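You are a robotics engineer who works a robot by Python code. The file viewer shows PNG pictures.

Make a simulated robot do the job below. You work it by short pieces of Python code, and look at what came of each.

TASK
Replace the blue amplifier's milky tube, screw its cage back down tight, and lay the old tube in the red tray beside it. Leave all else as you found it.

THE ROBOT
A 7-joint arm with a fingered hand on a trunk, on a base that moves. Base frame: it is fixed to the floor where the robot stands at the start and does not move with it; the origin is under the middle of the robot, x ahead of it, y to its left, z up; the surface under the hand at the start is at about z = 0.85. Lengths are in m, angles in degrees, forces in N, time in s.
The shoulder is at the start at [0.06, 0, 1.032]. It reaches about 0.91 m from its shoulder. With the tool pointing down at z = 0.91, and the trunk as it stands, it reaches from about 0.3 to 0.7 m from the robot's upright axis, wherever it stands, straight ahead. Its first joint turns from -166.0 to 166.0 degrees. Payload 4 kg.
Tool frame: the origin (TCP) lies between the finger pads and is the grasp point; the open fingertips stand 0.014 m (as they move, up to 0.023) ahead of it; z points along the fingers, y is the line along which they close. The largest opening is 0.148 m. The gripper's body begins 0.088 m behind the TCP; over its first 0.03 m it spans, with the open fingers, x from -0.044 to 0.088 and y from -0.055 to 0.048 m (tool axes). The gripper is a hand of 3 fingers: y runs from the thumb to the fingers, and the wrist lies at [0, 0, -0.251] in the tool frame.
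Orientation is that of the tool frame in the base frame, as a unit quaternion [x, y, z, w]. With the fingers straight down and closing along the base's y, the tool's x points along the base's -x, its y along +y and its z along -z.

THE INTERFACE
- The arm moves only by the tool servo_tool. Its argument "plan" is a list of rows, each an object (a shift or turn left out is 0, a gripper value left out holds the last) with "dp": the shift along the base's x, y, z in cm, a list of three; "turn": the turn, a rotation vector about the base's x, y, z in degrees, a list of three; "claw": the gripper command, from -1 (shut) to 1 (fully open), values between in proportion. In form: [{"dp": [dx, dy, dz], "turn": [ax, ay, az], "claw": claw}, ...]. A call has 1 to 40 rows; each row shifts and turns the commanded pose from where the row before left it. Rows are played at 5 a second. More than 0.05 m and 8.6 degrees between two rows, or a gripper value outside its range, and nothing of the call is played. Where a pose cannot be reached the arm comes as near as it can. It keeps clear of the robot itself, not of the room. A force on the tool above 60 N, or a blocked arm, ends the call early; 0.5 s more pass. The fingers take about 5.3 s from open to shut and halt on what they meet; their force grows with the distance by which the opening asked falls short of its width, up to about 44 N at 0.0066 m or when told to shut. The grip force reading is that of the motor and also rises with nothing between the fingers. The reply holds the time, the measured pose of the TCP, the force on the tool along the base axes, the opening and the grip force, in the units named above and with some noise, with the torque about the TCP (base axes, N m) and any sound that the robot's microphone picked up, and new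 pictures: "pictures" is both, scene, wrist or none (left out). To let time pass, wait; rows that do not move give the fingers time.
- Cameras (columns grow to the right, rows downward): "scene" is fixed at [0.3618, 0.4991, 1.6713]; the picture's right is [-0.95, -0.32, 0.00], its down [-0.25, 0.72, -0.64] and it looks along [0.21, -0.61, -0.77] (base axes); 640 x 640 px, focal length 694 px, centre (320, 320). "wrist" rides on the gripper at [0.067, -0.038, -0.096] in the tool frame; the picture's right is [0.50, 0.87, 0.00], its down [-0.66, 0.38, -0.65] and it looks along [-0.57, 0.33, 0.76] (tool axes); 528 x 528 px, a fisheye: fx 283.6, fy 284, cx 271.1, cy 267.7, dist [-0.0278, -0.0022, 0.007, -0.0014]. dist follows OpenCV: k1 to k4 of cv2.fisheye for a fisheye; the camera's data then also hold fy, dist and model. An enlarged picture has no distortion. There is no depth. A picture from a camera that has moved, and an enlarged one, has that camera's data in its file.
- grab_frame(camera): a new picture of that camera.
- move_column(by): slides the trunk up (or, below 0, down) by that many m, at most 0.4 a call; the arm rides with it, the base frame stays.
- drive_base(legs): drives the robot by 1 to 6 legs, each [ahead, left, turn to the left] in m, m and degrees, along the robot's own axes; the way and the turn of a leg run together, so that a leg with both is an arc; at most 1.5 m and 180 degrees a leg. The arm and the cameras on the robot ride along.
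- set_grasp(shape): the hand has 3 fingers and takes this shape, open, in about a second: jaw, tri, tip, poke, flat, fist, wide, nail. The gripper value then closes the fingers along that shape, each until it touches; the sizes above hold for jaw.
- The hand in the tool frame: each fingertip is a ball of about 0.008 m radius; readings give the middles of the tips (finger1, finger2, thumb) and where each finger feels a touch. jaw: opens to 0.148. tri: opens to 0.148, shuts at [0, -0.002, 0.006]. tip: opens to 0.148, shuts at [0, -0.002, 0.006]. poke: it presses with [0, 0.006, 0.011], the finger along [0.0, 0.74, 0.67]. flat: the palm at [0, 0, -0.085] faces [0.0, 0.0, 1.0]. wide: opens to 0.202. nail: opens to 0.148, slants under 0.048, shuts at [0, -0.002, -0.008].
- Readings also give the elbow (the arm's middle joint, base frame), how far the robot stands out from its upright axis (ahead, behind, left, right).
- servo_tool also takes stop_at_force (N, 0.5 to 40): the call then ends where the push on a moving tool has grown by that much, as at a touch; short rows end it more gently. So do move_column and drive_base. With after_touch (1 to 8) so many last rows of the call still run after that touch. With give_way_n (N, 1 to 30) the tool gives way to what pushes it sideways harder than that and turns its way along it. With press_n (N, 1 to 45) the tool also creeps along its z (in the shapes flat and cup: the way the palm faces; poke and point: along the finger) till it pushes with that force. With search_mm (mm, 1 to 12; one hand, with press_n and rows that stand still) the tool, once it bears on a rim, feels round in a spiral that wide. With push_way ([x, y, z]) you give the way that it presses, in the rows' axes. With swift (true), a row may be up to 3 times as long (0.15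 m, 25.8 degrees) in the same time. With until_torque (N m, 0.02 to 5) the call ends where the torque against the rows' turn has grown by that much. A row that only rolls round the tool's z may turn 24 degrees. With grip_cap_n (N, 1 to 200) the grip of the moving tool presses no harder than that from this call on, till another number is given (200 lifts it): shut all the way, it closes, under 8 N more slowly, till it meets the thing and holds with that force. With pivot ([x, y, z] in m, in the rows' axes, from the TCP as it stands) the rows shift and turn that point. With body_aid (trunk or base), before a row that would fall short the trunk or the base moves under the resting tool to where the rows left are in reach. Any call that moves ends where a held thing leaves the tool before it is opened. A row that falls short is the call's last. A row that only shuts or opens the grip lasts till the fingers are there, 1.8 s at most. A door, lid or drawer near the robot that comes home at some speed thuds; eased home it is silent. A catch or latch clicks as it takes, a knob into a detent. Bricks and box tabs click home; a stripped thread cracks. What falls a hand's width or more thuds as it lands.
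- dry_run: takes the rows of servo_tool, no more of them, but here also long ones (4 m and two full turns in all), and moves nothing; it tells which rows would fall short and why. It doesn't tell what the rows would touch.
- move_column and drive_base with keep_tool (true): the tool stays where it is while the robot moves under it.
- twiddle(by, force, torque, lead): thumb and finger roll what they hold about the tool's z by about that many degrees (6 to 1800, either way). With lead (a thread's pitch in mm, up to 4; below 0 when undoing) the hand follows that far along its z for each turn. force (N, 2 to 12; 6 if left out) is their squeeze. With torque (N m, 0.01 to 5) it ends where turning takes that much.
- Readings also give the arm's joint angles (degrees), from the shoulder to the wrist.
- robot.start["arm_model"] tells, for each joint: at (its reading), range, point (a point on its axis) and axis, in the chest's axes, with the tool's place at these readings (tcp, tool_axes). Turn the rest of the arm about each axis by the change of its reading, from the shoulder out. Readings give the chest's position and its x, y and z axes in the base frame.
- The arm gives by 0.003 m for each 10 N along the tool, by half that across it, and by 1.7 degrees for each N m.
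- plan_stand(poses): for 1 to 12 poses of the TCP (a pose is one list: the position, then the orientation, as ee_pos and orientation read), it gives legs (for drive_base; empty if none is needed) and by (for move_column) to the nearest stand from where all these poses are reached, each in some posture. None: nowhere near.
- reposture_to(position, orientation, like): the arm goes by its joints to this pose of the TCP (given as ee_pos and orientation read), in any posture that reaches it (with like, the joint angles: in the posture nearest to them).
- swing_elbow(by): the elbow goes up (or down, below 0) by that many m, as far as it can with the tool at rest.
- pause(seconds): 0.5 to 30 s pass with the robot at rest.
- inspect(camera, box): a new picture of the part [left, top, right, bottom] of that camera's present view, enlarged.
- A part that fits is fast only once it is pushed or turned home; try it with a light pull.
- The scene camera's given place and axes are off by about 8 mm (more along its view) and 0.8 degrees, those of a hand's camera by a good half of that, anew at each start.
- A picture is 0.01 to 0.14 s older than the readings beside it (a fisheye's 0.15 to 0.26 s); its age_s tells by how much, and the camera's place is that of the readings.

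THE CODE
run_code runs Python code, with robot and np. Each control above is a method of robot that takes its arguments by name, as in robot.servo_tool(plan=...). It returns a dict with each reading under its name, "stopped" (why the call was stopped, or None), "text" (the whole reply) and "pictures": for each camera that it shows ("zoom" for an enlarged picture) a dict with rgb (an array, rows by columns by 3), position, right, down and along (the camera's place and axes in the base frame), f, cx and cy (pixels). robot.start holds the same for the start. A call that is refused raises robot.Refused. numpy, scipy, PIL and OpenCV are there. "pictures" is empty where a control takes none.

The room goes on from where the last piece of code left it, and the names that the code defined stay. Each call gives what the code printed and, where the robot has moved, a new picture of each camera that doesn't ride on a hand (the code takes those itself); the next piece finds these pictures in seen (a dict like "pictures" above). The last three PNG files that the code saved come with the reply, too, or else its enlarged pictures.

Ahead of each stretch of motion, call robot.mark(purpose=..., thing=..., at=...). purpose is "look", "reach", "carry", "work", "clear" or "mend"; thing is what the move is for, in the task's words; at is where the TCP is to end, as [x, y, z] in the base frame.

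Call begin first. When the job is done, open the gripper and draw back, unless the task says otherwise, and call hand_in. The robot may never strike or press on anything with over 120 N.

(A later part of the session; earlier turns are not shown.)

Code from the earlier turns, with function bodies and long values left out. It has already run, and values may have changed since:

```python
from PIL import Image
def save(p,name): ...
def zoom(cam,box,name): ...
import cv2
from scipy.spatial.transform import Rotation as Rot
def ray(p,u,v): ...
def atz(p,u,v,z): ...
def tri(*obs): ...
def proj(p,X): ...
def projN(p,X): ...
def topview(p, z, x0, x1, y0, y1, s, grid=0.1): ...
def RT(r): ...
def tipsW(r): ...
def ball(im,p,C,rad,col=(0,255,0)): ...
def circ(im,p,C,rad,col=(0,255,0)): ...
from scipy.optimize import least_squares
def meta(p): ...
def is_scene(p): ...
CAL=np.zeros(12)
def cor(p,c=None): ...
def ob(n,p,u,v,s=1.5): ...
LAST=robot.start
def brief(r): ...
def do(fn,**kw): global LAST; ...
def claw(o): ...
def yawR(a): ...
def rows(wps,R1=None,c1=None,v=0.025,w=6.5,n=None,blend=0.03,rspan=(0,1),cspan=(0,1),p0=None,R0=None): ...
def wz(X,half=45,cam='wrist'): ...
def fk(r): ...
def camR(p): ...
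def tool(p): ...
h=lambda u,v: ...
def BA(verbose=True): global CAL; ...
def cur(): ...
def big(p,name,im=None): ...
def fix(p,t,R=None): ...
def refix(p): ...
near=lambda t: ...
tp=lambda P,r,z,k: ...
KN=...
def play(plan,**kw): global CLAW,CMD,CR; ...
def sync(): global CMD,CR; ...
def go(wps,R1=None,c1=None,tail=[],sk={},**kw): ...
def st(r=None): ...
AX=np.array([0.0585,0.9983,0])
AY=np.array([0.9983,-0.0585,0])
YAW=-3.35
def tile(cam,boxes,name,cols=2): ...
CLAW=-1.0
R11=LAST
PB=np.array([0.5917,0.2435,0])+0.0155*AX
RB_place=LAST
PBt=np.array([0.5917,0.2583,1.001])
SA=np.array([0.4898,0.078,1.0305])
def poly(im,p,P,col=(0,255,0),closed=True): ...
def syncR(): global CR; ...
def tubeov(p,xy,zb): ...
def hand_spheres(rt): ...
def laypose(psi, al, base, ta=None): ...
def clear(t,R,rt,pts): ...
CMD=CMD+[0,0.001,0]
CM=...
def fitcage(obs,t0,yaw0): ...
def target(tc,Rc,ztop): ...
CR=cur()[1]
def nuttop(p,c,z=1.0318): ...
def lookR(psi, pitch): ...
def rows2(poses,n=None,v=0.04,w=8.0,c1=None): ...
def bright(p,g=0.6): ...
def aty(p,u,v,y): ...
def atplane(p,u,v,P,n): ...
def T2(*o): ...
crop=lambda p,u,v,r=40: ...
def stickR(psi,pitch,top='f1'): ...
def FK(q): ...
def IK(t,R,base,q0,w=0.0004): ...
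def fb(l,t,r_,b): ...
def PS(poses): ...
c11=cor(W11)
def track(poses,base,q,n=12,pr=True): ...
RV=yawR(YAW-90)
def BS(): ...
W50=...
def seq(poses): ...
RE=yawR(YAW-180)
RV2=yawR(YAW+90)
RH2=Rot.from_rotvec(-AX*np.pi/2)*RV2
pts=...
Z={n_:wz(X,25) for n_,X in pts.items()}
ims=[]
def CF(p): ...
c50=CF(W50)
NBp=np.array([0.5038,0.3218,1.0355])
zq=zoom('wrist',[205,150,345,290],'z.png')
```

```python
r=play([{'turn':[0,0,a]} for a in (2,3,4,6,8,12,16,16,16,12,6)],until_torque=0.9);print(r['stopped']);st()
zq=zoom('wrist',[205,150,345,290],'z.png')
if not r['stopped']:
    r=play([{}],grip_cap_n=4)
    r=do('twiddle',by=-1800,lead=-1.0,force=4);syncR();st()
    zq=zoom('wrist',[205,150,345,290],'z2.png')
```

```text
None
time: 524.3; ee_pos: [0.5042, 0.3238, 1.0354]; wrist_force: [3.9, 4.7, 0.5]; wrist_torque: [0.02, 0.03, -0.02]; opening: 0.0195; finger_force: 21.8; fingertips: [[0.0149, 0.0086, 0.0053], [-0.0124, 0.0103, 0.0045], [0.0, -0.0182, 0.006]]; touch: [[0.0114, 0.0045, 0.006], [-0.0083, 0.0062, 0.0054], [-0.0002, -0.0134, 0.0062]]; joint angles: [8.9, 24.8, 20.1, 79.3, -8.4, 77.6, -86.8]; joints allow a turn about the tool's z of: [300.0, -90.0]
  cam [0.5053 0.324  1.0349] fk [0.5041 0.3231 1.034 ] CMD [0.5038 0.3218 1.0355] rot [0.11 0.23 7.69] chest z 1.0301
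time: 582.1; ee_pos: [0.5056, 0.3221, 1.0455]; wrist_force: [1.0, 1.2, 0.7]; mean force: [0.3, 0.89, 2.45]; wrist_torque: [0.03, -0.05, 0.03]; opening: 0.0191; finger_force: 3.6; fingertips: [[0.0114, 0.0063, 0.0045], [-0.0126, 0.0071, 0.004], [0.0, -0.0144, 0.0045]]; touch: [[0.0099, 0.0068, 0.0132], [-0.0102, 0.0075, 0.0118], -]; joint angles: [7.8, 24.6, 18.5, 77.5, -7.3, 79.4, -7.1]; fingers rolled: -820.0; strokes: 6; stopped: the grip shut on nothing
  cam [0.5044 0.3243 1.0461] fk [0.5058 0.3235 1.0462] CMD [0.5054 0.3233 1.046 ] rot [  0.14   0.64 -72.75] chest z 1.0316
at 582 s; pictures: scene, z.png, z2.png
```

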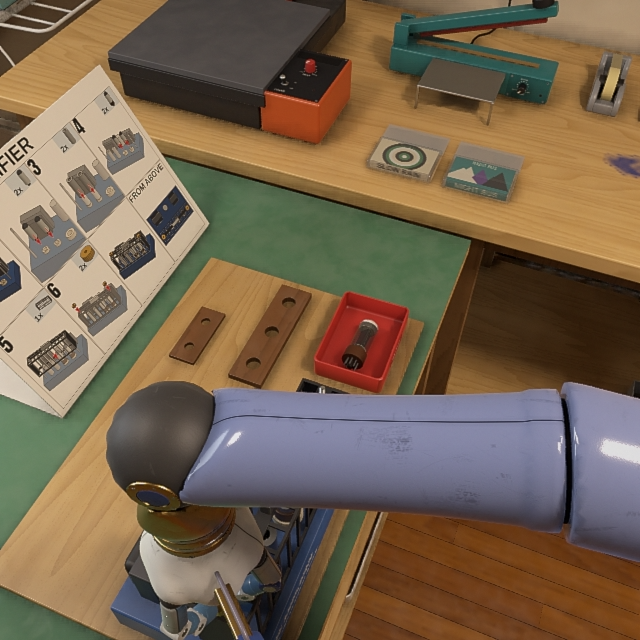

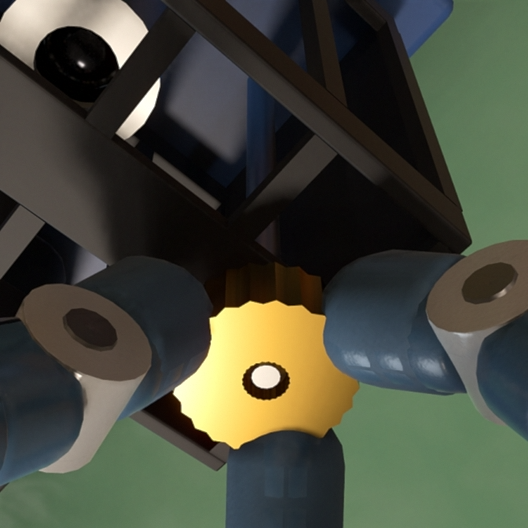

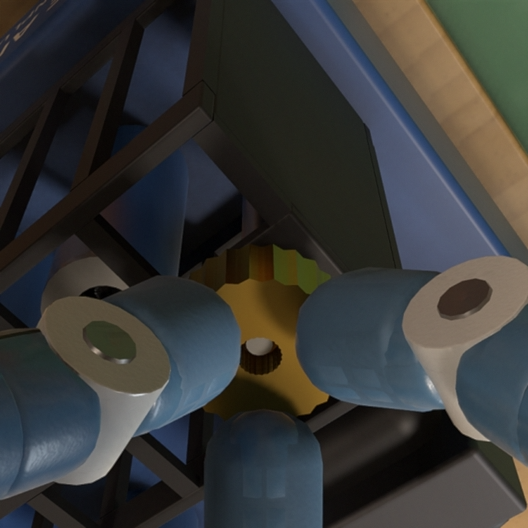

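```python
r=play([{'claw':claw(0.04)}],grip_cap_n=8)
r=go([[0.5038,0.3218,1.0338]],R1=yawR(-73),n=5,sk=dict(stop_at_force=5));print(r['stopped']);st()
if not r['stopped']:
    r=do('twiddle',by=-540,lead=-1.0,force=7);syncR();st()
zq=zoom('wrist',[205,150,345,290],'z2.png')
```

```text
None
time: 586.5; ee_pos: [0.5046, 0.3205, 1.0335]; wrist_force: [0.5, 0.1, 0.8]; wrist_torque: [-0.05, 0.0, 0.0]; opening: 0.0406; finger_force: 0.0; fingertips: [[0.0233, 0.0134, 0.0053], [-0.0235, 0.0149, 0.0063], [-0.0009, -0.0281, 0.0065]]; joint angles: [8.0, 24.2, 18.3, 80.1, -7.6, 76.7, -7.1]; joints allow a turn about the tool's z of: [190.0, -200.0]
  cam [0.5047 0.3209 1.0339] fk [0.5051 0.321  1.0348] CMD [0.5038 0.3218 1.0338] rot [  0.12  -0.09 -72.79] chest z 1.0316
time: 619.8; ee_pos: [0.5054, 0.321, 1.0364]; wrist_force: [-0.2, 0.5, 0.0]; mean force: [-0.31, -0.02, 0.13]; wrist_torque: [0.0, -0.02, 0.0]; opening: 0.0306; finger_force: 0.1; fingertips: [[0.0201, 0.0112, 0.006], [-0.0201, 0.0113, 0.0063], [0.0006, -0.023, 0.0063]]; joint angles: [30.6, 33.0, 55.8, 79.5, -27.2, 81.7, -172.5]; fingers rolled: -540.0; strokes: 4
  cam [0.5058 0.3232 1.0352] fk [0.5044 0.3219 1.0357] CMD [0.505  0.322  1.0358] rot [ -0.2    0.46 106.83] chest z 1.0319
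at 620 s; pictures: scene, z2.png
```

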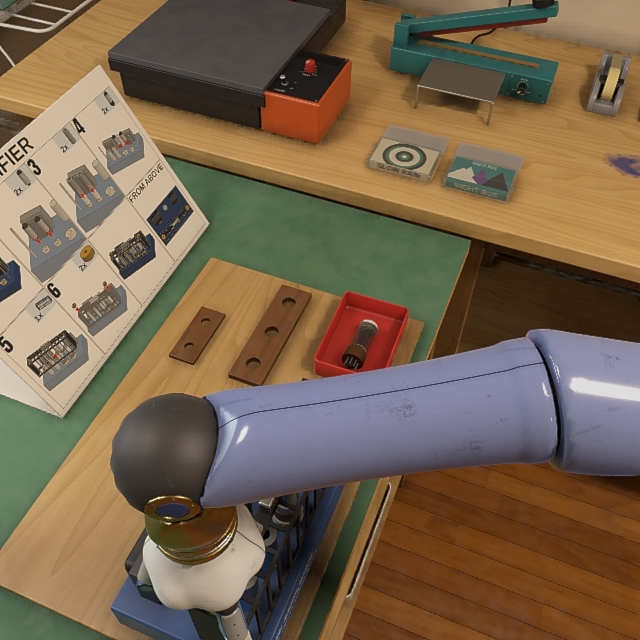

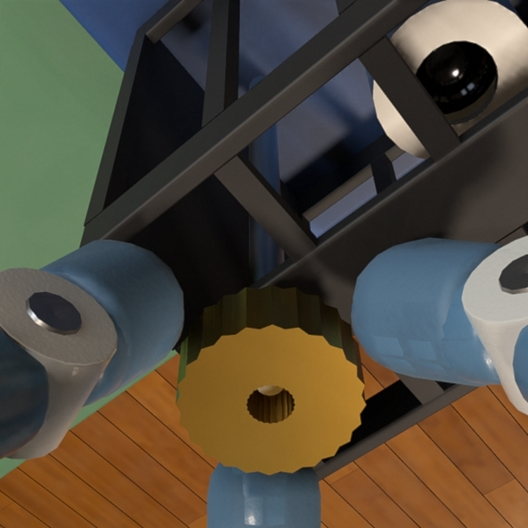

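```python
r=do('twiddle',by=-600,lead=-1.0,force=7);syncR();st()
zq=zoom('wrist',[205,150,345,290],'z2.png')
```

```text
time: 634.1; ee_pos: [0.5043, 0.3234, 1.0413]; wrist_force: [-0.2, 0.3, -0.5]; wrist_torque: [-0.02, 0.0, 0.0]; opening: 0.02; finger_force: 5.1; fingertips: [[0.0159, 0.01, 0.0062], [-0.0151, 0.009, 0.0049], [0.0002, -0.0175, 0.0055]]; touch: [[0.0114, 0.0067, 0.0056], [-0.0103, 0.0077, 0.0053], [0.0007, -0.0128, 0.0056]]; joint angles: [30.0, 32.6, 55.4, 78.7, -27.0, 82.6, -172.8]; fingers rolled: -180.0; strokes: 2; stopped: it has come off its thread and is still held
  cam [0.5055 0.3218 1.0414] fk [0.5047 0.3239 1.0412] CMD [0.5048 0.3233 1.0413] rot [ -0.25   0.55 106.96] chest z 1.0316
at 634 s; pictures: scene, z2.png
```

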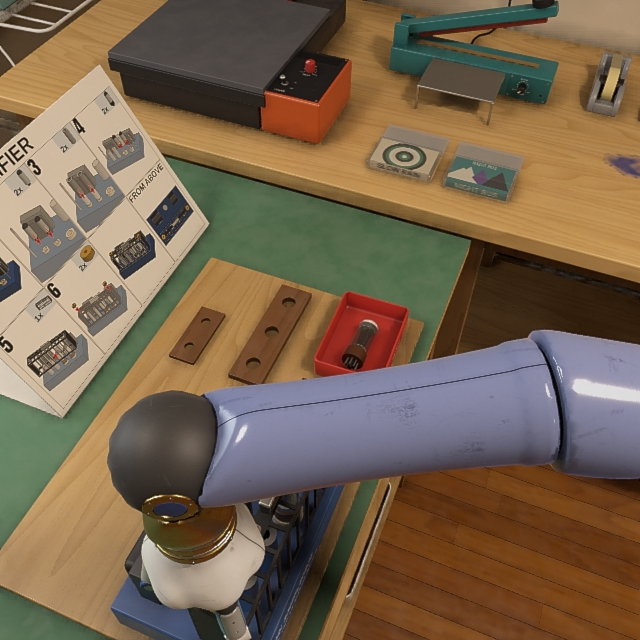

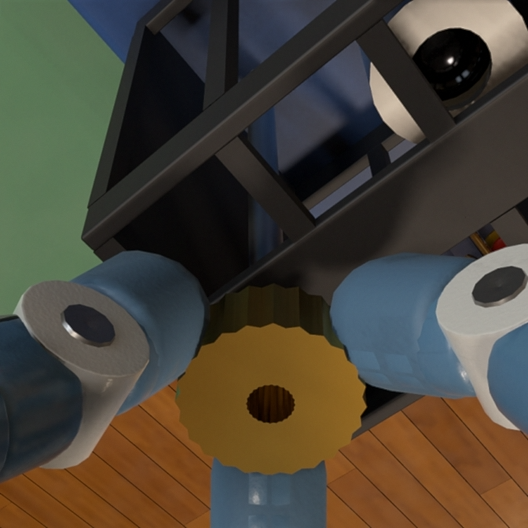

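```python
PBp=np.array([0.5917,0.258,0.9965])
robot.mark(purpose='mend',thing='cage nut B: park it on the transformer',at=PBp.tolist())
r=go([CMD+[0,0,0.012],CMD+[0,0,0.035],[0.5917,0.258,1.06],PBp+[0,0,0.01]],R1=yawR(80),rspan=(0.2,0.9),v=0.014,blend=0.018,sk=dict(grip_cap_n=4.5));print(r['stopped'])
if not r['stopped']:
    r=play([{'dp':[0,0,-0.2]}]*5+[{'dp':[0,0,-0.1]}],stop_at_force=1.5);st()
zq=zoom('wrist',[165,110,385,330],'z2.png')
```

```text
None
time: 639.6; ee_pos: [0.592, 0.2575, 0.9984]; wrist_force: [0.6, -0.4, 0.9]; wrist_torque: [0.02, -0.03, -0.02]; opening: 0.0208; finger_force: 3.3; fingertips: [[0.0159, 0.01, 0.0062], [-0.0149, 0.0091, 0.0067], [0.0, -0.0192, 0.0061]]; touch: [[0.009, 0.0068, 0.006], [-0.0108, 0.0065, 0.0083], [0.0004, -0.0129, 0.0062]]; joint angles: [23.7, 48.8, 48.3, 56.2, -34.2, 87.0, -155.8]; joints allow a turn about the tool's z of: [350.0, -20.0]; stopped in row 6: the force on the tool changed by as much as was asked; the commanded pose now lies on the row's line, as far along as the tool got
  cam [0.5929 0.2577 0.9977] fk [0.5926 0.2583 0.9981] CMD [0.5925 0.258  0.9981] rot [-0.08 -0.23 80.08] chest z 1.0321
at 640 s; pictures: scene, z2.png
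```

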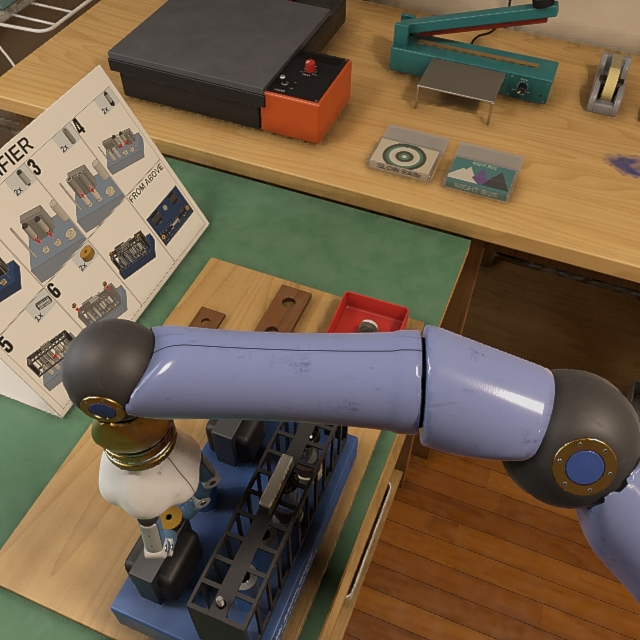

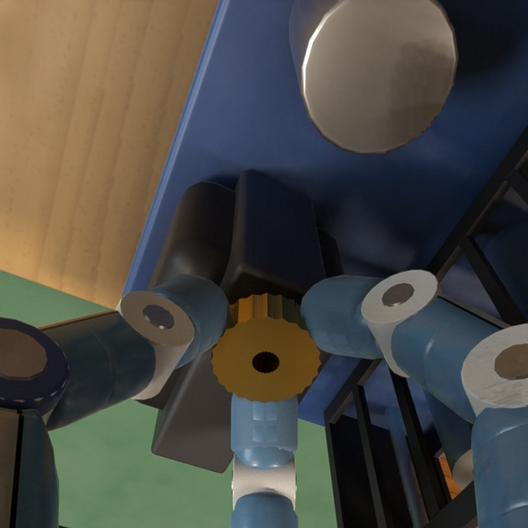

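```python
r=play([{'claw':claw(0.04)}])
HG=np.array([0.4933,0.2005,1.0345])
robot.mark(purpose='mend',thing='cage, by its handle, to use as a rake',at=HG.tolist())
r=go([CMD+[0,0,0.065],HG+[0,0,0.032],HG+[0,0,0.004]],R1=RV2,rspan=(0.2,0.8),v=0.018,blend=0.018);print(r['stopped'])
r=play([{'dp':[0,0,-0.2]}]*2,stop_at_force=3);st()
zq=zoom('wrist',[165,110,385,330],'z2.png');S51=zoom('scene',[100,400,340,640],'s.png')
```

```text
None
time: 645.4; ee_pos: [0.492, 0.1997, 1.0351]; wrist_force: [-0.4, -0.7, 1.0]; wrist_torque: [0.0, 0.02, -0.01]; opening: 0.0401; finger_force: 0.1; fingertips: [[0.0253, 0.0143, 0.006], [-0.0254, 0.014, 0.0056], [0.0008, -0.028, 0.0052]]; joint angles: [45.2, 31.0, 54.2, 81.6, -25.2, 80.3, -167.5]; joints allow a turn about the tool's z of: [360.0, -30.0]
  cam [0.4924 0.2004 1.0341] fk [0.4925 0.2012 1.0347] CMD [0.4933 0.2005 1.0345] rot [-0.11  0.3  86.34] chest z 1.0321
at 645 s; pictures: scene, z2.png, s.png
```

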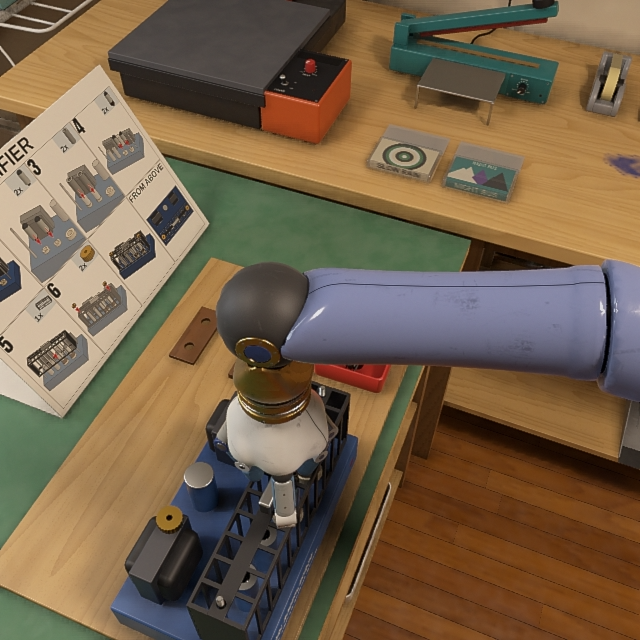

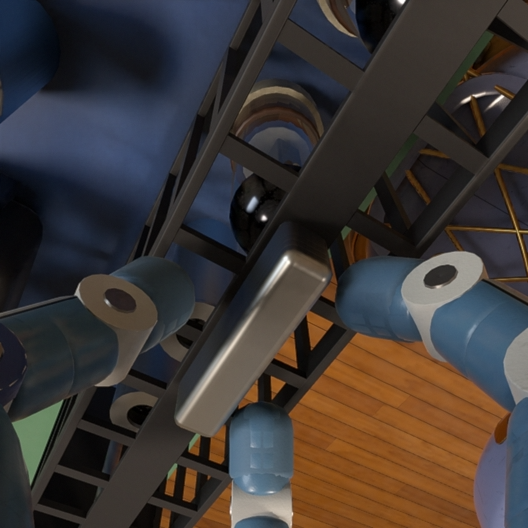

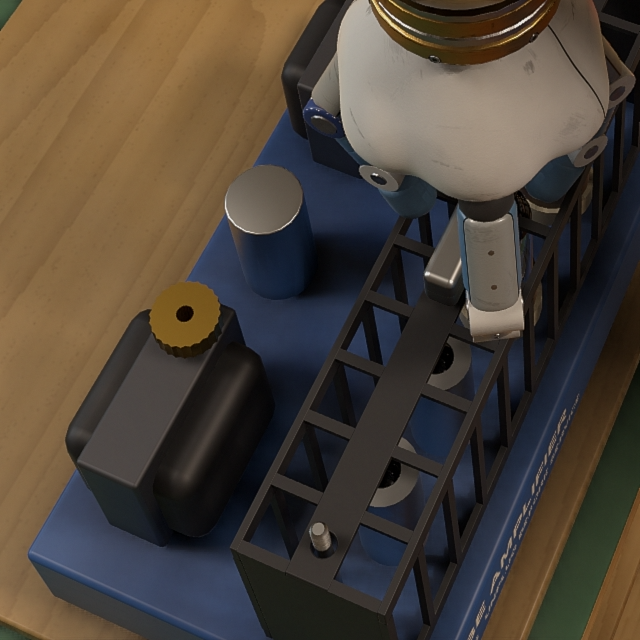

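```python
r=play([{'claw':-1},{},{},{},{}],grip_cap_n=24);st()
r=play([{'dp':[0,0,0.3]}]*2+[{'dp':[0,0,0.5]}]*3,stop_at_force=9);st()
if not r['stopped']:
    r=go([[CMD[0],CMD[1],1.162]],v=0.014,tail=[{},{},{}]);st()
W52=robot.grab_frame(camera='wrist')['pictures']['wrist'];big(W52,'w.png');T52=(CMD.copy(),CR)
```

```text
time: 649.0; ee_pos: [0.491, 0.1997, 1.0352]; wrist_force: [0.0, -0.2, -0.1]; mean force: [-0.09, 0.12, 0.26]; wrist_torque: [-0.02, 0.04, -0.03]; opening: 0.0132; finger_force: 24.5; fingertips: [[0.0085, 0.0059, 0.0024], [-0.0033, 0.007, 0.0043], [0.0, -0.0173, 0.0063]]; touch: [-, [-0.001, 0.0031, 0.0038], [0.0, -0.0114, 0.0062]]; joint angles: [45.4, 30.8, 54.3, 81.9, -25.1, 80.1, -167.5]; joints allow a turn about the tool's z of: [360.0, -30.0]
  cam [0.4914 0.2005 1.0354] fk [0.4918 0.2014 1.0348] CMD [0.4933 0.2005 1.0345] rot [-0.07  0.17 86.35] chest z 1.0321
time: 650.6; ee_pos: [0.4918, 0.1984, 1.0566]; wrist_force: [0.3, 0.5, -2.7]; wrist_torque: [0.03, -0.01, -0.02]; opening: 0.0132; finger_force: 23.9; fingertips: [[0.0071, 0.006, 0.002], [-0.0033, 0.007, 0.0043], [0.0, -0.0173, 0.0063]]; touch: [-, [-0.0016, 0.0031, 0.0046], [0.0002, -0.0121, 0.0066]]; joint angles: [44.8, 30.3, 54.5, 78.4, -24.6, 83.6, -168.3]; joints allow a turn about the tool's z of: [360.0, -30.0]
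  cam [0.492  0.1995 1.056 ] fk [0.4929 0.2009 1.0567] CMD [0.4933 0.2005 1.0555] rot [-0.02  0.21 86.36] chest z 1.0321
time: 653.7; ee_pos: [0.4932, 0.2, 1.1619]; wrist_force: [-0.1, -0.5, -3.3]; mean force: [0.3, 0.08, -2.69]; wrist_torque: [0.01, 0.0, 0.0]; opening: 0.0132; finger_force: 23.9; fingertips: [[0.0071, 0.006, 0.002], [-0.0033, 0.007, 0.0043], [0.0, -0.0173, 0.0063]]; touch: [-, [-0.0019, 0.0019, 0.0052], [0.0003, -0.0118, 0.006]]; joint angles: [37.4, 31.1, 53.8, 56.1, -25.5, 103.1, -170.9]; joints allow a turn about the tool's z of: [360.0, -10.0]
  cam [0.493  0.2014 1.1624] fk [0.493  0.2021 1.1622] CMD [0.4933 0.2005 1.162 ] rot [-0.04  0.27 86.35] chest z 1.0321
at 654 s; pictures: scene, w.png
```

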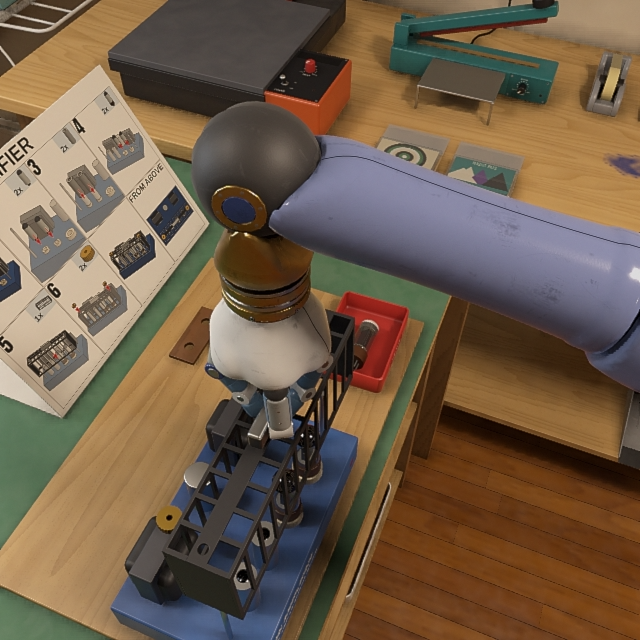

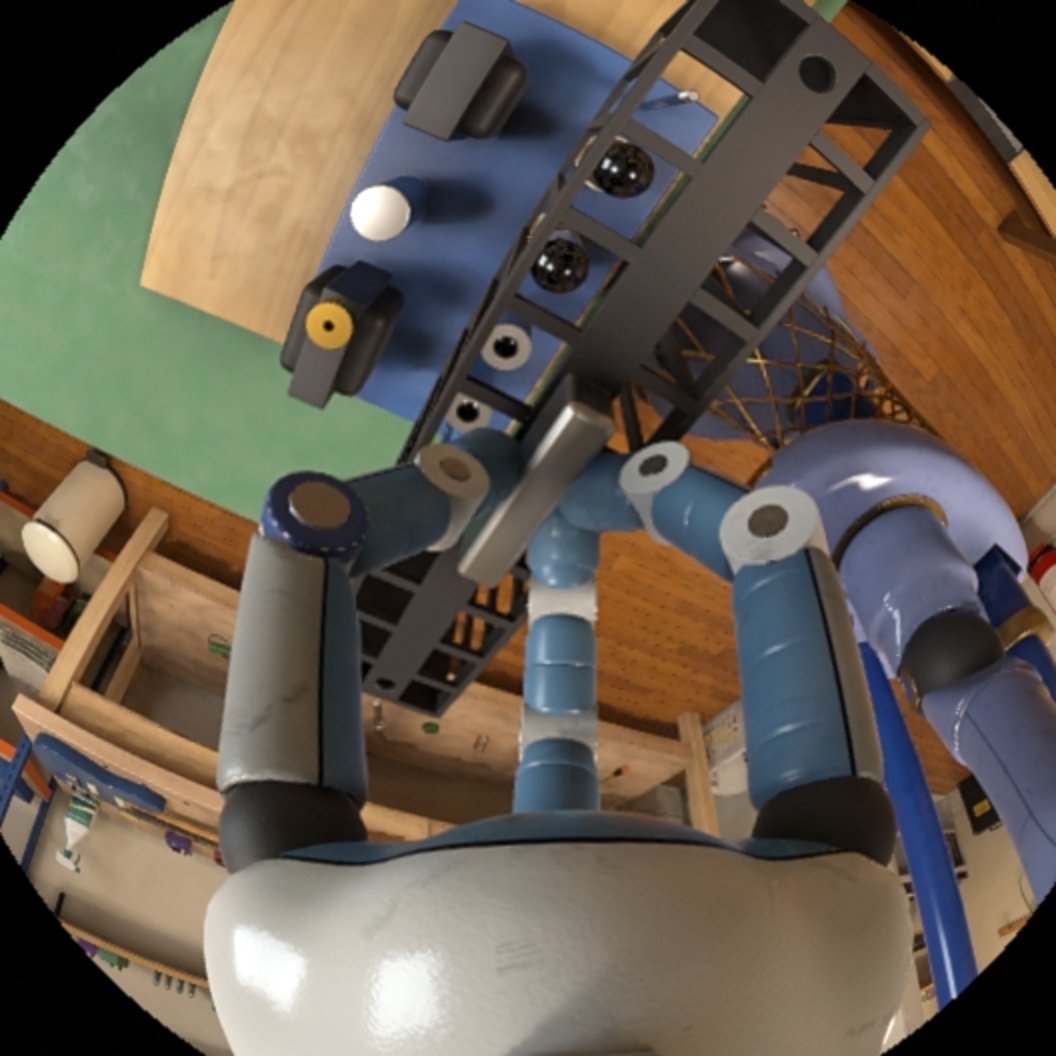

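```python
PV=np.array([0.5435,0.502,0.850]);TU=PV+AY*0.0243+[0,0,0.118]
def tip(a,T0=None,R0=None,P=None):
    Q=Rot.from_rotvec(-AX*np.radians(a));P=PV if P is None else P
    return P+Q.apply((TU if T0 is None else T0)-P),Q*(RV2 if R0 is None else R0)
ps_=[([0.49,0.50,1.162],RV2),(TU+[0,0,0.05],RV2),(TU,RV2)]+[tip(a) for a in (15,30,45,60,75,90)]
ps_+=[(ps_[-1][0]-AY*0.025,RH2)]
print([p[0] for p in ps_]);d_=robot.dry_run(plan=seq(ps_))['text'];print(d_)
if d_.startswith('every'):
    robot.mark(purpose='mend',thing='cage: stand it on the mat to lay it on its side',at=TU.tolist())
    r=go([[0.495,0.505,1.162],TU+[0,0,0.06],TU+[0,0,0.008]],v=0.022,blend=0.035);print(r['stopped'])
    r=play([{'dp':[0,0,-0.2]}]*6,stop_at_force=2.0);st()
    W53=robot.grab_frame(camera='wrist')['pictures']['wrist'];big(W53,'w.png')
```

```text
[[0.49, 0.5, 1.162], array([0.5678, 0.5006, 1.018 ]), array([0.5678, 0.5006, 0.968 ]), array([0.5364, 0.5024, 0.9703]), array([0.5056, 0.5042, 0.9643]), array([0.4774, 0.5059, 0.9506]), array([0.4536, 0.5073, 0.93  ]), array([0.436 , 0.5083, 0.904 ]), array([0.4257, 0.5089, 0.8743]), array([0.4007, 0.5104, 0.8743])]
every row is in reach
fingertips at the last pose, as now bent (base frame): [[0.401, 0.502, 0.869], [0.405, 0.512, 0.869], [0.405, 0.509, 0.892]]
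None
time: 662.1; ee_pos: [0.5651, 0.5001, 0.969]; wrist_force: [-0.6, -0.5, -0.9]; wrist_torque: [0.01, -0.01, 0.01]; opening: 0.0131; finger_force: 24.6; fingertips: [[0.0071, 0.006, 0.002], [-0.0033, 0.007, 0.0043], [0.0, -0.0173, 0.0063]]; touch: [-, [-0.0014, 0.0027, 0.0052], [-0.0005, -0.0116, 0.0062]]; joint angles: [-1.1, 53.2, 49.3, 54.2, -37.4, 85.6, -138.1]; joints allow a turn about the tool's z of: [330.0, -40.0]; stopped in row 6: the force on the tool changed by as much as was asked; the commanded pose now lies on the row's line, as far along as the tool got
  cam [0.5657 0.4996 0.9685] fk [0.5669 0.5009 0.9676] CMD [0.5662 0.5004 0.9682] rot [ 0.07 -0.21 86.79] chest z 1.0314
at 662 s; pictures: scene, w.png
```

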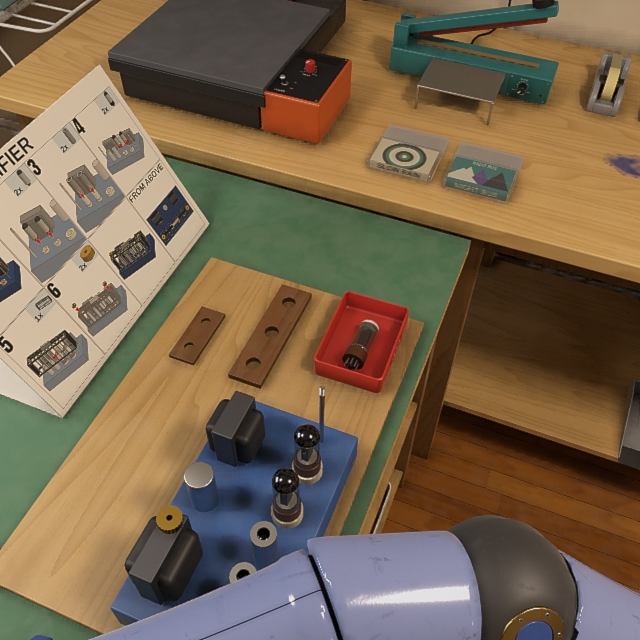

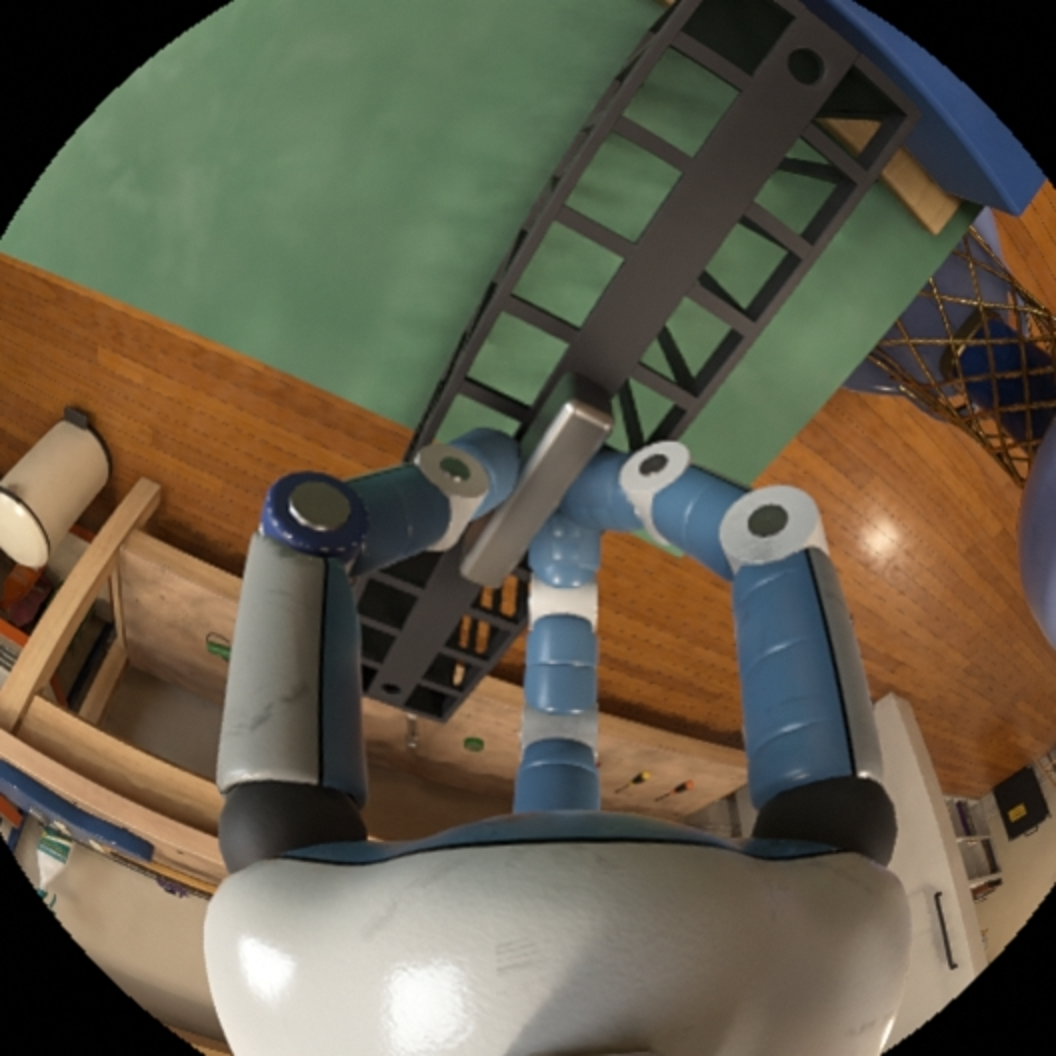

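```python
p=fix(W53,CMD)
tc,Rc=fitcage([('hA',p,*h(805,66),.5),('hB',p,*h(391,689),.5),('tAf',p,*h(920,114),.7),('tBf',p,*h(444,722),.7)],[0.57,0.5,0.952],YAW)
q=cor(p);print(atz(q,*h(752,484),.85),atz(q,*h(980,210),.85),atz(q,*h(2,255),.85),atz(q,*h(410,428),.85))
TU=CMD.copy();PV=TU-AY*0.0243-[0,0,0.1180];print(PV)
robot.mark(purpose='mend',thing='cage: tip it onto its side',at=tip(90)[0].tolist())
if np.linalg.norm(tc-(TU+AY*0.0047-[0,0,0.0162]))<0.006:
    r=play(rows2([tip(a,R0=CR) for a in np.arange(3,85,3)],w=4.5),stop_at_force=12);st()
    W54=robot.grab_frame(camera='wrist')['pictures']['wrist'];big(W54,'w.png')
```

```text
cage [0.5719 0.5024 0.9498] [ 0.12 -0.46  1.73] res [-0.  -0.1 -0.5 -0.1 -0.   0.1  0.7  0.1]
[0.4413 0.5201 0.85  ] [0.4323 0.333  0.85  ] [0.8742 0.5568 0.85  ] [0.604 0.57  0.85 ]
[0.5419 0.5018 0.8502]
time: 669.7; ee_pos: [0.4269, 0.5082, 0.8875]; wrist_force: [-0.1, 0.0, -1.6]; wrist_torque: [0.1, 0.01, -0.04]; opening: 0.0131; finger_force: 24.0; fingertips: [[0.0071, 0.006, 0.002], [-0.0033, 0.007, 0.0043], [0.0, -0.0173, 0.0063]]; touch: [-, -, [0.0003, -0.0122, 0.0057]]; joint angles: [-32.5, 49.7, 24.3, 136.5, -128.3, 100.5, -8.7]; joints allow a turn about the tool's z of: [190.0, -180.0]
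  cam [0.4274 0.5077 0.8875] fk [0.4273 0.5105 0.8877] CMD [0.4273 0.5085 0.8867] rot [-66.47 -62.4   69.68] chest z 1.0314
at 670 s; pictures: scene, w.png
```

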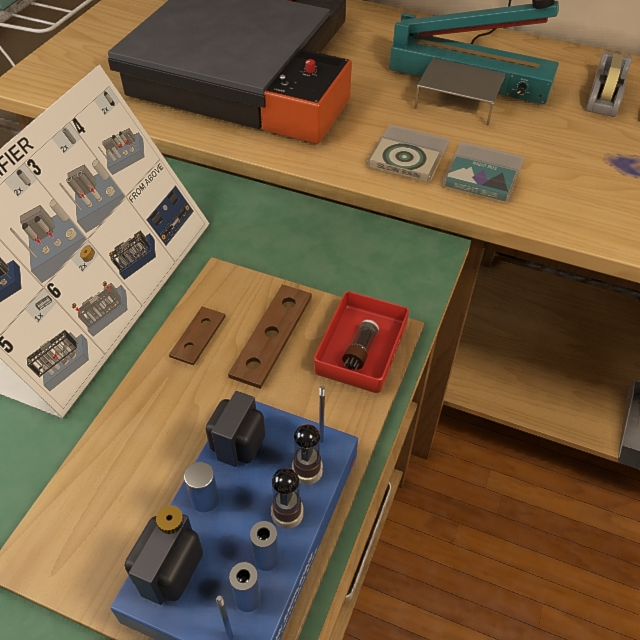

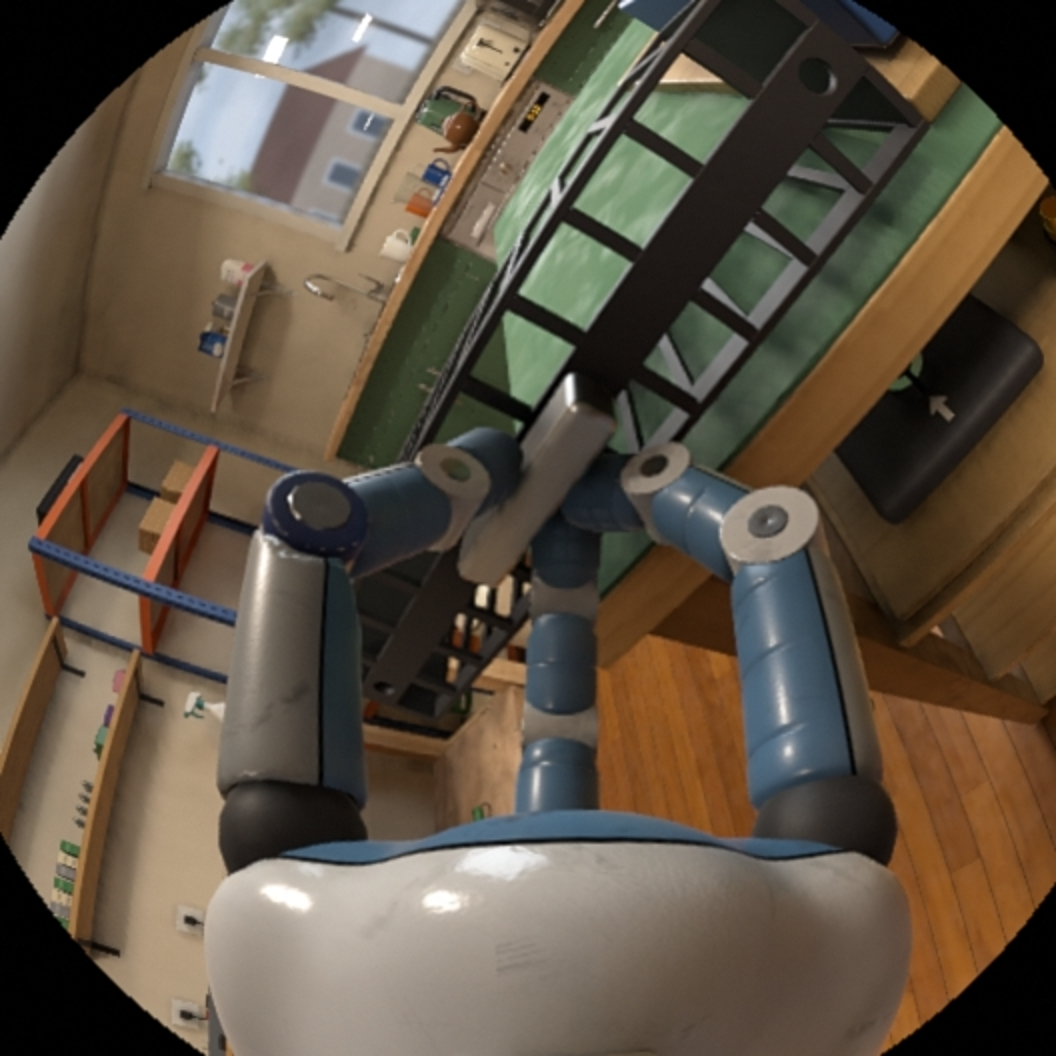

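```python
R0_=Rot.from_rotvec(AX*np.radians(84))*CR
r=play(rows2([tip(a,R0=R0_) for a in (87,90.3)],n=5),stop_at_force=3);st()
r=play([{'claw':claw(0.032)}]);st()
TLAY=(CMD.copy(),CR)
r=go([CMD-AY*0.025],n=3);st()
W55=robot.grab_frame(camera='wrist')['pictures']['wrist'];big(W55,'w.png');W55=fix(W55,CMD)
```

```text
time: 671.1; ee_pos: [0.4241, 0.508, 0.8733]; wrist_force: [-0.6, 0.0, -1.9]; wrist_torque: [0.06, -0.04, 0.01]; opening: 0.0131; finger_force: 23.6; fingertips: [[0.0071, 0.006, 0.002], [-0.0033, 0.007, 0.0043], [0.0, -0.0173, 0.0063]]; touch: [-, [0.0001, 0.0031, 0.0044], [0.0001, -0.0122, 0.0057]]; joint angles: [-42.9, 55.6, 13.7, 133.3, -125.5, 104.1, -0.1]; joints allow a turn about the tool's z of: [180.0, -190.0]
  cam [0.425  0.5073 0.873 ] fk [0.4241 0.5081 0.8736] CMD [0.424  0.5087 0.8739] rot [-71.12 -66.75  66.66] chest z 1.0315
time: 672.6; ee_pos: [0.4241, 0.508, 0.8737]; wrist_force: [-0.5, -0.3, 0.3]; mean force: [-0.12, 0.04, -0.8]; wrist_torque: [0.05, 0.0, -0.01]; opening: 0.0336; finger_force: 0.0; fingertips: [[0.0215, 0.0111, 0.0071], [-0.0211, 0.0123, 0.0057], [0.0007, -0.024, 0.0056]]; joint angles: [-42.8, 55.5, 13.7, 133.4, -125.5, 104.0, -0.3]; joints allow a turn about the tool's z of: [180.0, -190.0]
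  cam [0.4242 0.5077 0.8739] fk [0.4243 0.5073 0.8736] CMD [0.424  0.5087 0.8739] rot [-71.11 -66.79  66.89] chest z 1.0314
time: 673.7; ee_pos: [0.3995, 0.5087, 0.8727]; wrist_force: [-0.7, -0.5, 0.3]; wrist_torque: [0.0, -0.03, -0.02]; opening: 0.0332; finger_force: 0.1; fingertips: [[0.0215, 0.0111, 0.0071], [-0.0211, 0.0123, 0.0057], [0.0007, -0.024, 0.0056]]; joint angles: [-49.7, 55.3, 11.0, 135.3, -119.7, 103.0, 3.9]; joints allow a turn about the tool's z of: [170.0, -190.0]
  cam [0.3994 0.5097 0.8728] fk [0.4001 0.5086 0.8721] CMD [0.399  0.5102 0.8739] rot [-71.   -66.69  66.87] chest z 1.031
at 674 s; pictures: scene, w.png
```

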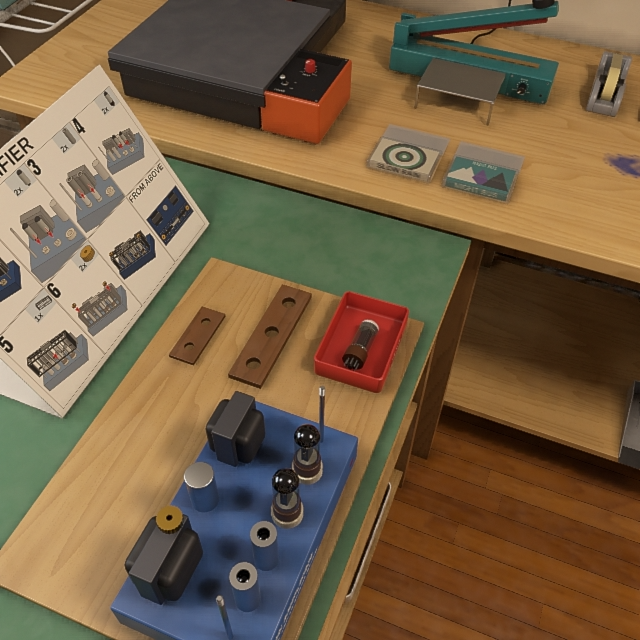

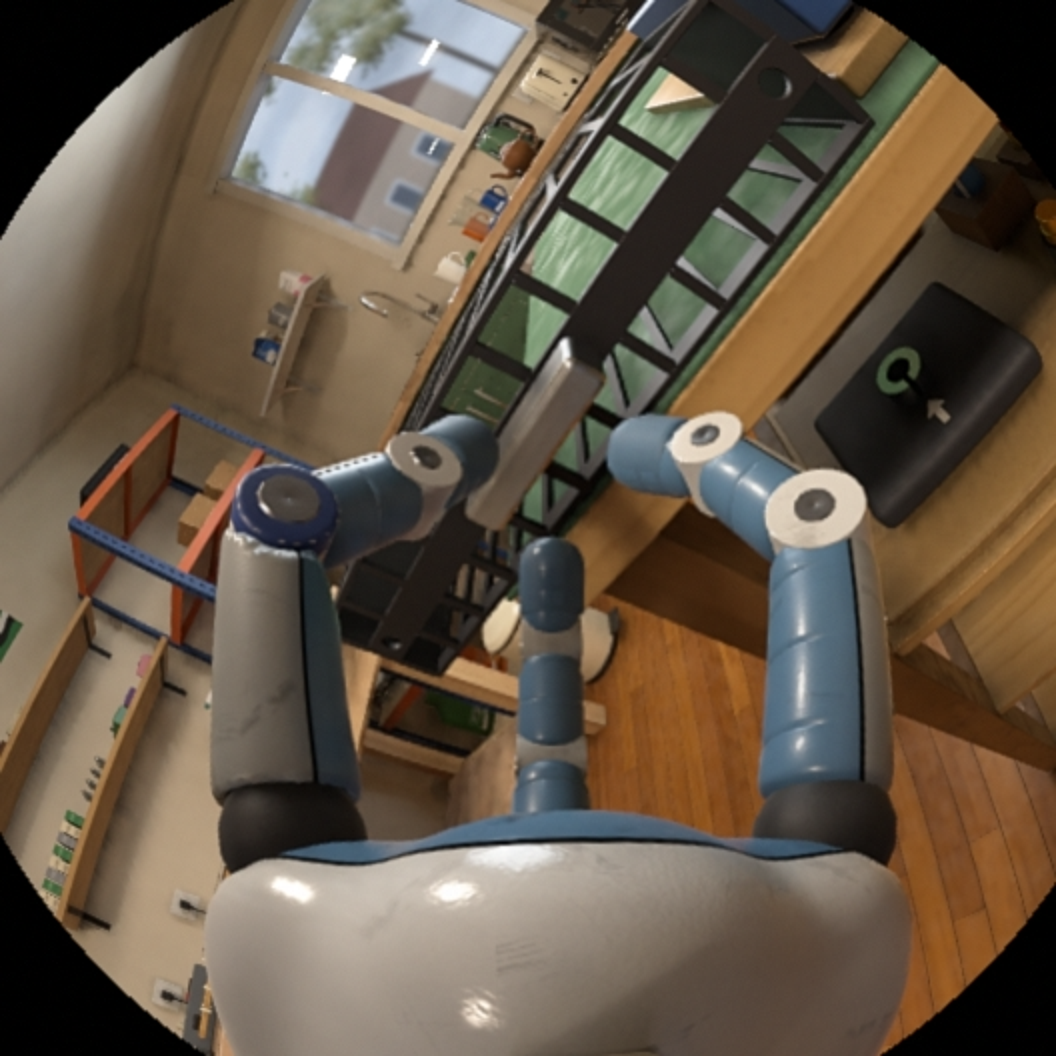

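```python
def fitc(obs,t0,R0):
    def f(x):
        R=Rot.from_rotvec(x[3:])*R0
        return np.concatenate([(proj(cor(p),x[:3]+R.apply(CM[n] if isinstance(n,str) else n))-[u,v])/s for n,p,u,v,s in obs])
    s=least_squares(f,np.r_[t0,0,0,0]);print('cage',s.x[:3],np.degrees(s.x[3:]).round(2),'res',s.fun.round(1))
    return s.x[:3],Rot.from_rotvec(s.x[3:])*R0
RL0=Rot.from_rotvec(-AX*np.pi/2)*Rot.from_euler('z',YAW,degrees=True)
tc,Rc=fitc([('hA',W55,*h(776,84),.5),('hB',W55,*h(393,644),.5),('tAf',W55,*h(874,122),.7),('tBf',W55,*h(440,676),.7)],[0.44,0.51,0.879],RL0)
print({n_:tc+Rc.apply(v) for n_,v in CM.items()})
q0=np.array(LAST['joint angles']);TE=np.array([0.498,0.625,0.97])
q1,e,J=IK(TE,RE,BS(),np.array([-35,50,0,65,0,65,125.]));print(q1,e)
us=np.linspace(0,1,21)[1:]
def bez(P,u): return (1-u)**3*P[0]+3*u*(1-u)**2*P[1]+3*u*u*(1-u)*P[2]+u**3*P[3]
PB_=np.array([CMD,CMD+[0,0,0.16],TE+[-0.03,-0.02,0.07],TE])
SW=[(bez(PB_,u),Rot.from_euler('z',BS()[3],degrees=True)*FK(q0*(1-u)+q1*u)[1]) for u in us];SW[-1]=(TE,RE)
for t,R in SW[::2]: print(t.round(3),R.as_matrix()[:,2].round(2))
print(robot.dry_run(plan=seq(SW+[(TE-[0,0,0.075],RE)]))['text'])
print(len(rows2(SW,w=7.8)))
o=track([(CMD,CR)]+SW,BS(),q0,n=1,pr=False);print(np.array([q for q,_ in o])[::3].round(0))
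```

```text
cage [0.4412 0.5106 0.8792] [-0.3  -4.05  0.38] res [-0.  -0.5 -0.9 -0.1 -0.2  0.9  1.5  0.1]
{'hA': array([0.4349, 0.3885, 0.8794]), 'hB': array([0.4476, 0.6327, 0.8791]), 'tAf': array([0.4363, 0.3756, 0.8505]), 'tAt': array([0.4322, 0.3759, 0.9084]), 'tBf': array([0.4503, 0.6453, 0.8501]), 'tBt': array([0.4462, 0.6456, 0.908 ]), 'bAf': array([0.5377, 0.3704, 0.8577]), 'bBf': array([0.5517, 0.64  , 0.8573]), 'bBt': array([0.5476, 0.6403, 0.9152]), 'bAt': array([0.5336, 0.3707, 0.9156])}
[-35.9477  45.9747  -0.5203  53.6815   0.3755  80.3484 128.5739] 2.0292427271465013e-05
[0.4   0.511 0.897] [ 0.98 -0.19  0.03]
[0.403 0.516 0.936] [ 0.9  -0.44  0.05]
[0.41  0.525 0.966] [ 0.75 -0.66  0.01]
[0.42  0.538 0.989] [ 0.58 -0.81 -0.09]
[0.431 0.552 1.003] [ 0.39 -0.89 -0.24]
[0.444 0.568 1.011] [ 0.22 -0.88 -0.42]
[0.457 0.584 1.012] [ 0.09 -0.79 -0.61]
[0.47  0.599 1.007] [-0.   -0.62 -0.78]
[0.482 0.612 0.996] [-0.04 -0.4  -0.92]
[0.493 0.621 0.98 ] [-0.02 -0.14 -0.99]
would fall short: row 13, 14, 15, 16, 17, 18 (row 13: joint 6 at its end (1 is at the shoulder); short by 0.007 m and 6.0 degrees; another posture of the arm reaches the last pose; with body_aid the robot looks for a place from which the rows are in reach)
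fingertips at the last pose, as now bent (base frame): [[0.518, 0.61, 0.888], [0.476, 0.613, 0.888], [0.499, 0.648, 0.888]]
35
[[ -49.   53.   15.  131. -111.  104.    7.]
 [ -48.   50.   20.  112.  -92.  108.   18.]
 [ -47.   52.   21.   87.  -78.  114.   31.]
 [ -54.   56.    4.   58.  -58.  114.   44.]
 [ -63.   69.  -53.   32.   -0.  114.   50.]
 [ -50.   64.  -28.   22.    0.  114.   89.]
 [ -45.   52.  -20.   42.   10.   92.  117.]]
at 674 s; pictures: scene
```

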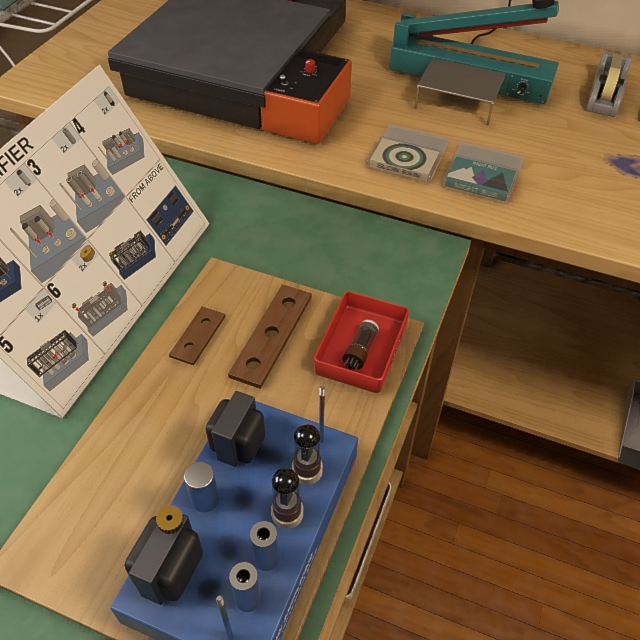

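```python
TE=np.array([0.4983,0.622,0.955])
PB_=np.array([CMD,CMD+[-0.01,0,0.17],TE+[-0.02,-0.01,0.06],TE])
us=np.linspace(0,1,31)[1:]
def ease(u): return np.clip((u-0.06)/0.94,0,1)
SW=[(bez(PB_,u),Rot.from_rotvec(-AX*np.pi/2*(1-u))*yawR(YAW+90-270*ease(u))) for u in us]
pl=rows2(SW,w=8.2,n=40)
for i,row in enumerate(pl): row['claw']=float(CLAW+(1-CLAW)*np.clip((i-11)/24,0,1))
print(max(np.linalg.norm(x['turn']) for x in pl),max(np.linalg.norm(x['dp']) for x in pl))
cg=np.array([tc+RL0.apply([a,b,c]) for a in (-.029,0,.029) for b in np.linspace(-.135,.135,28) for c in np.linspace(-.102,0,6)]+[tc+RL0.apply([0.006,b,0.016]) for b in np.linspace(-.032,.032,7)]+[[0.439+0.0585*(y-0.5),y,0.85] for y in np.linspace(.4,.577,20)])
t,R=CMD.copy(),CR;cl=[]
for row in pl:
    t=t+np.array(row['dp'])/100;R=Rot.from_rotvec(row['turn'],degrees=True)*R;cl.append(clear(t,R,0.008+0.037*(row['claw']+1),cg))
print(np.round(cl,3))
d_=robot.dry_run(plan=pl)['text'];print(d_)
if d_.startswith('every') and min(cl)>0.006:
    robot.mark(purpose='mend',thing='cage, by its end, to use as a rake',at=[0.4983,0.622,0.9])
    r=play(pl);st()
    W56=robot.grab_frame(camera='wrist')['pictures']['wrist'];big(W56,'w.png');W56=fix(W56,CMD)
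```

```text
7.778946657333989 1.779477985296036
[0.019 0.013 0.016 0.021 0.026 0.031 0.034 0.037 0.04  0.043 0.047 0.05  0.052 0.055 0.057 0.06  0.062 0.065 0.064 0.062 0.061 0.059 0.058 0.057
 0.056 0.055 0.054 0.053 0.052 0.05  0.049 0.049 0.05  0.045 0.041 0.038 0.037 0.037 0.038 0.037]
every row is in reach
fingertips at the last pose, as now bent (base frame): [[0.518, 0.607, 0.948], [0.476, 0.609, 0.948], [0.499, 0.644, 0.948]]
time: 681.9; ee_pos: [0.4984, 0.6207, 0.9543]; wrist_force: [-1.0, 0.0, -0.4]; wrist_torque: [0.02, 0.01, -0.04]; opening: 0.1481; finger_force: 0.0; fingertips: [[0.0712, 0.0415, 0.0063], [-0.0711, 0.0407, 0.0074], [0.0001, -0.0824, 0.0063]]; joint angles: [-29.0, 46.4, 13.3, 56.6, -9.8, 78.0, 133.2]; joints allow a turn about the tool's z of: [50.0, -320.0]
  cam [0.4988 0.6215 0.954 ] fk [0.4986 0.6212 0.9533] CMD [0.4983 0.622  0.955 ] rot [  0.01  -0.15 176.63] chest z 1.0308
at 682 s; pictures: scene, w.png
```

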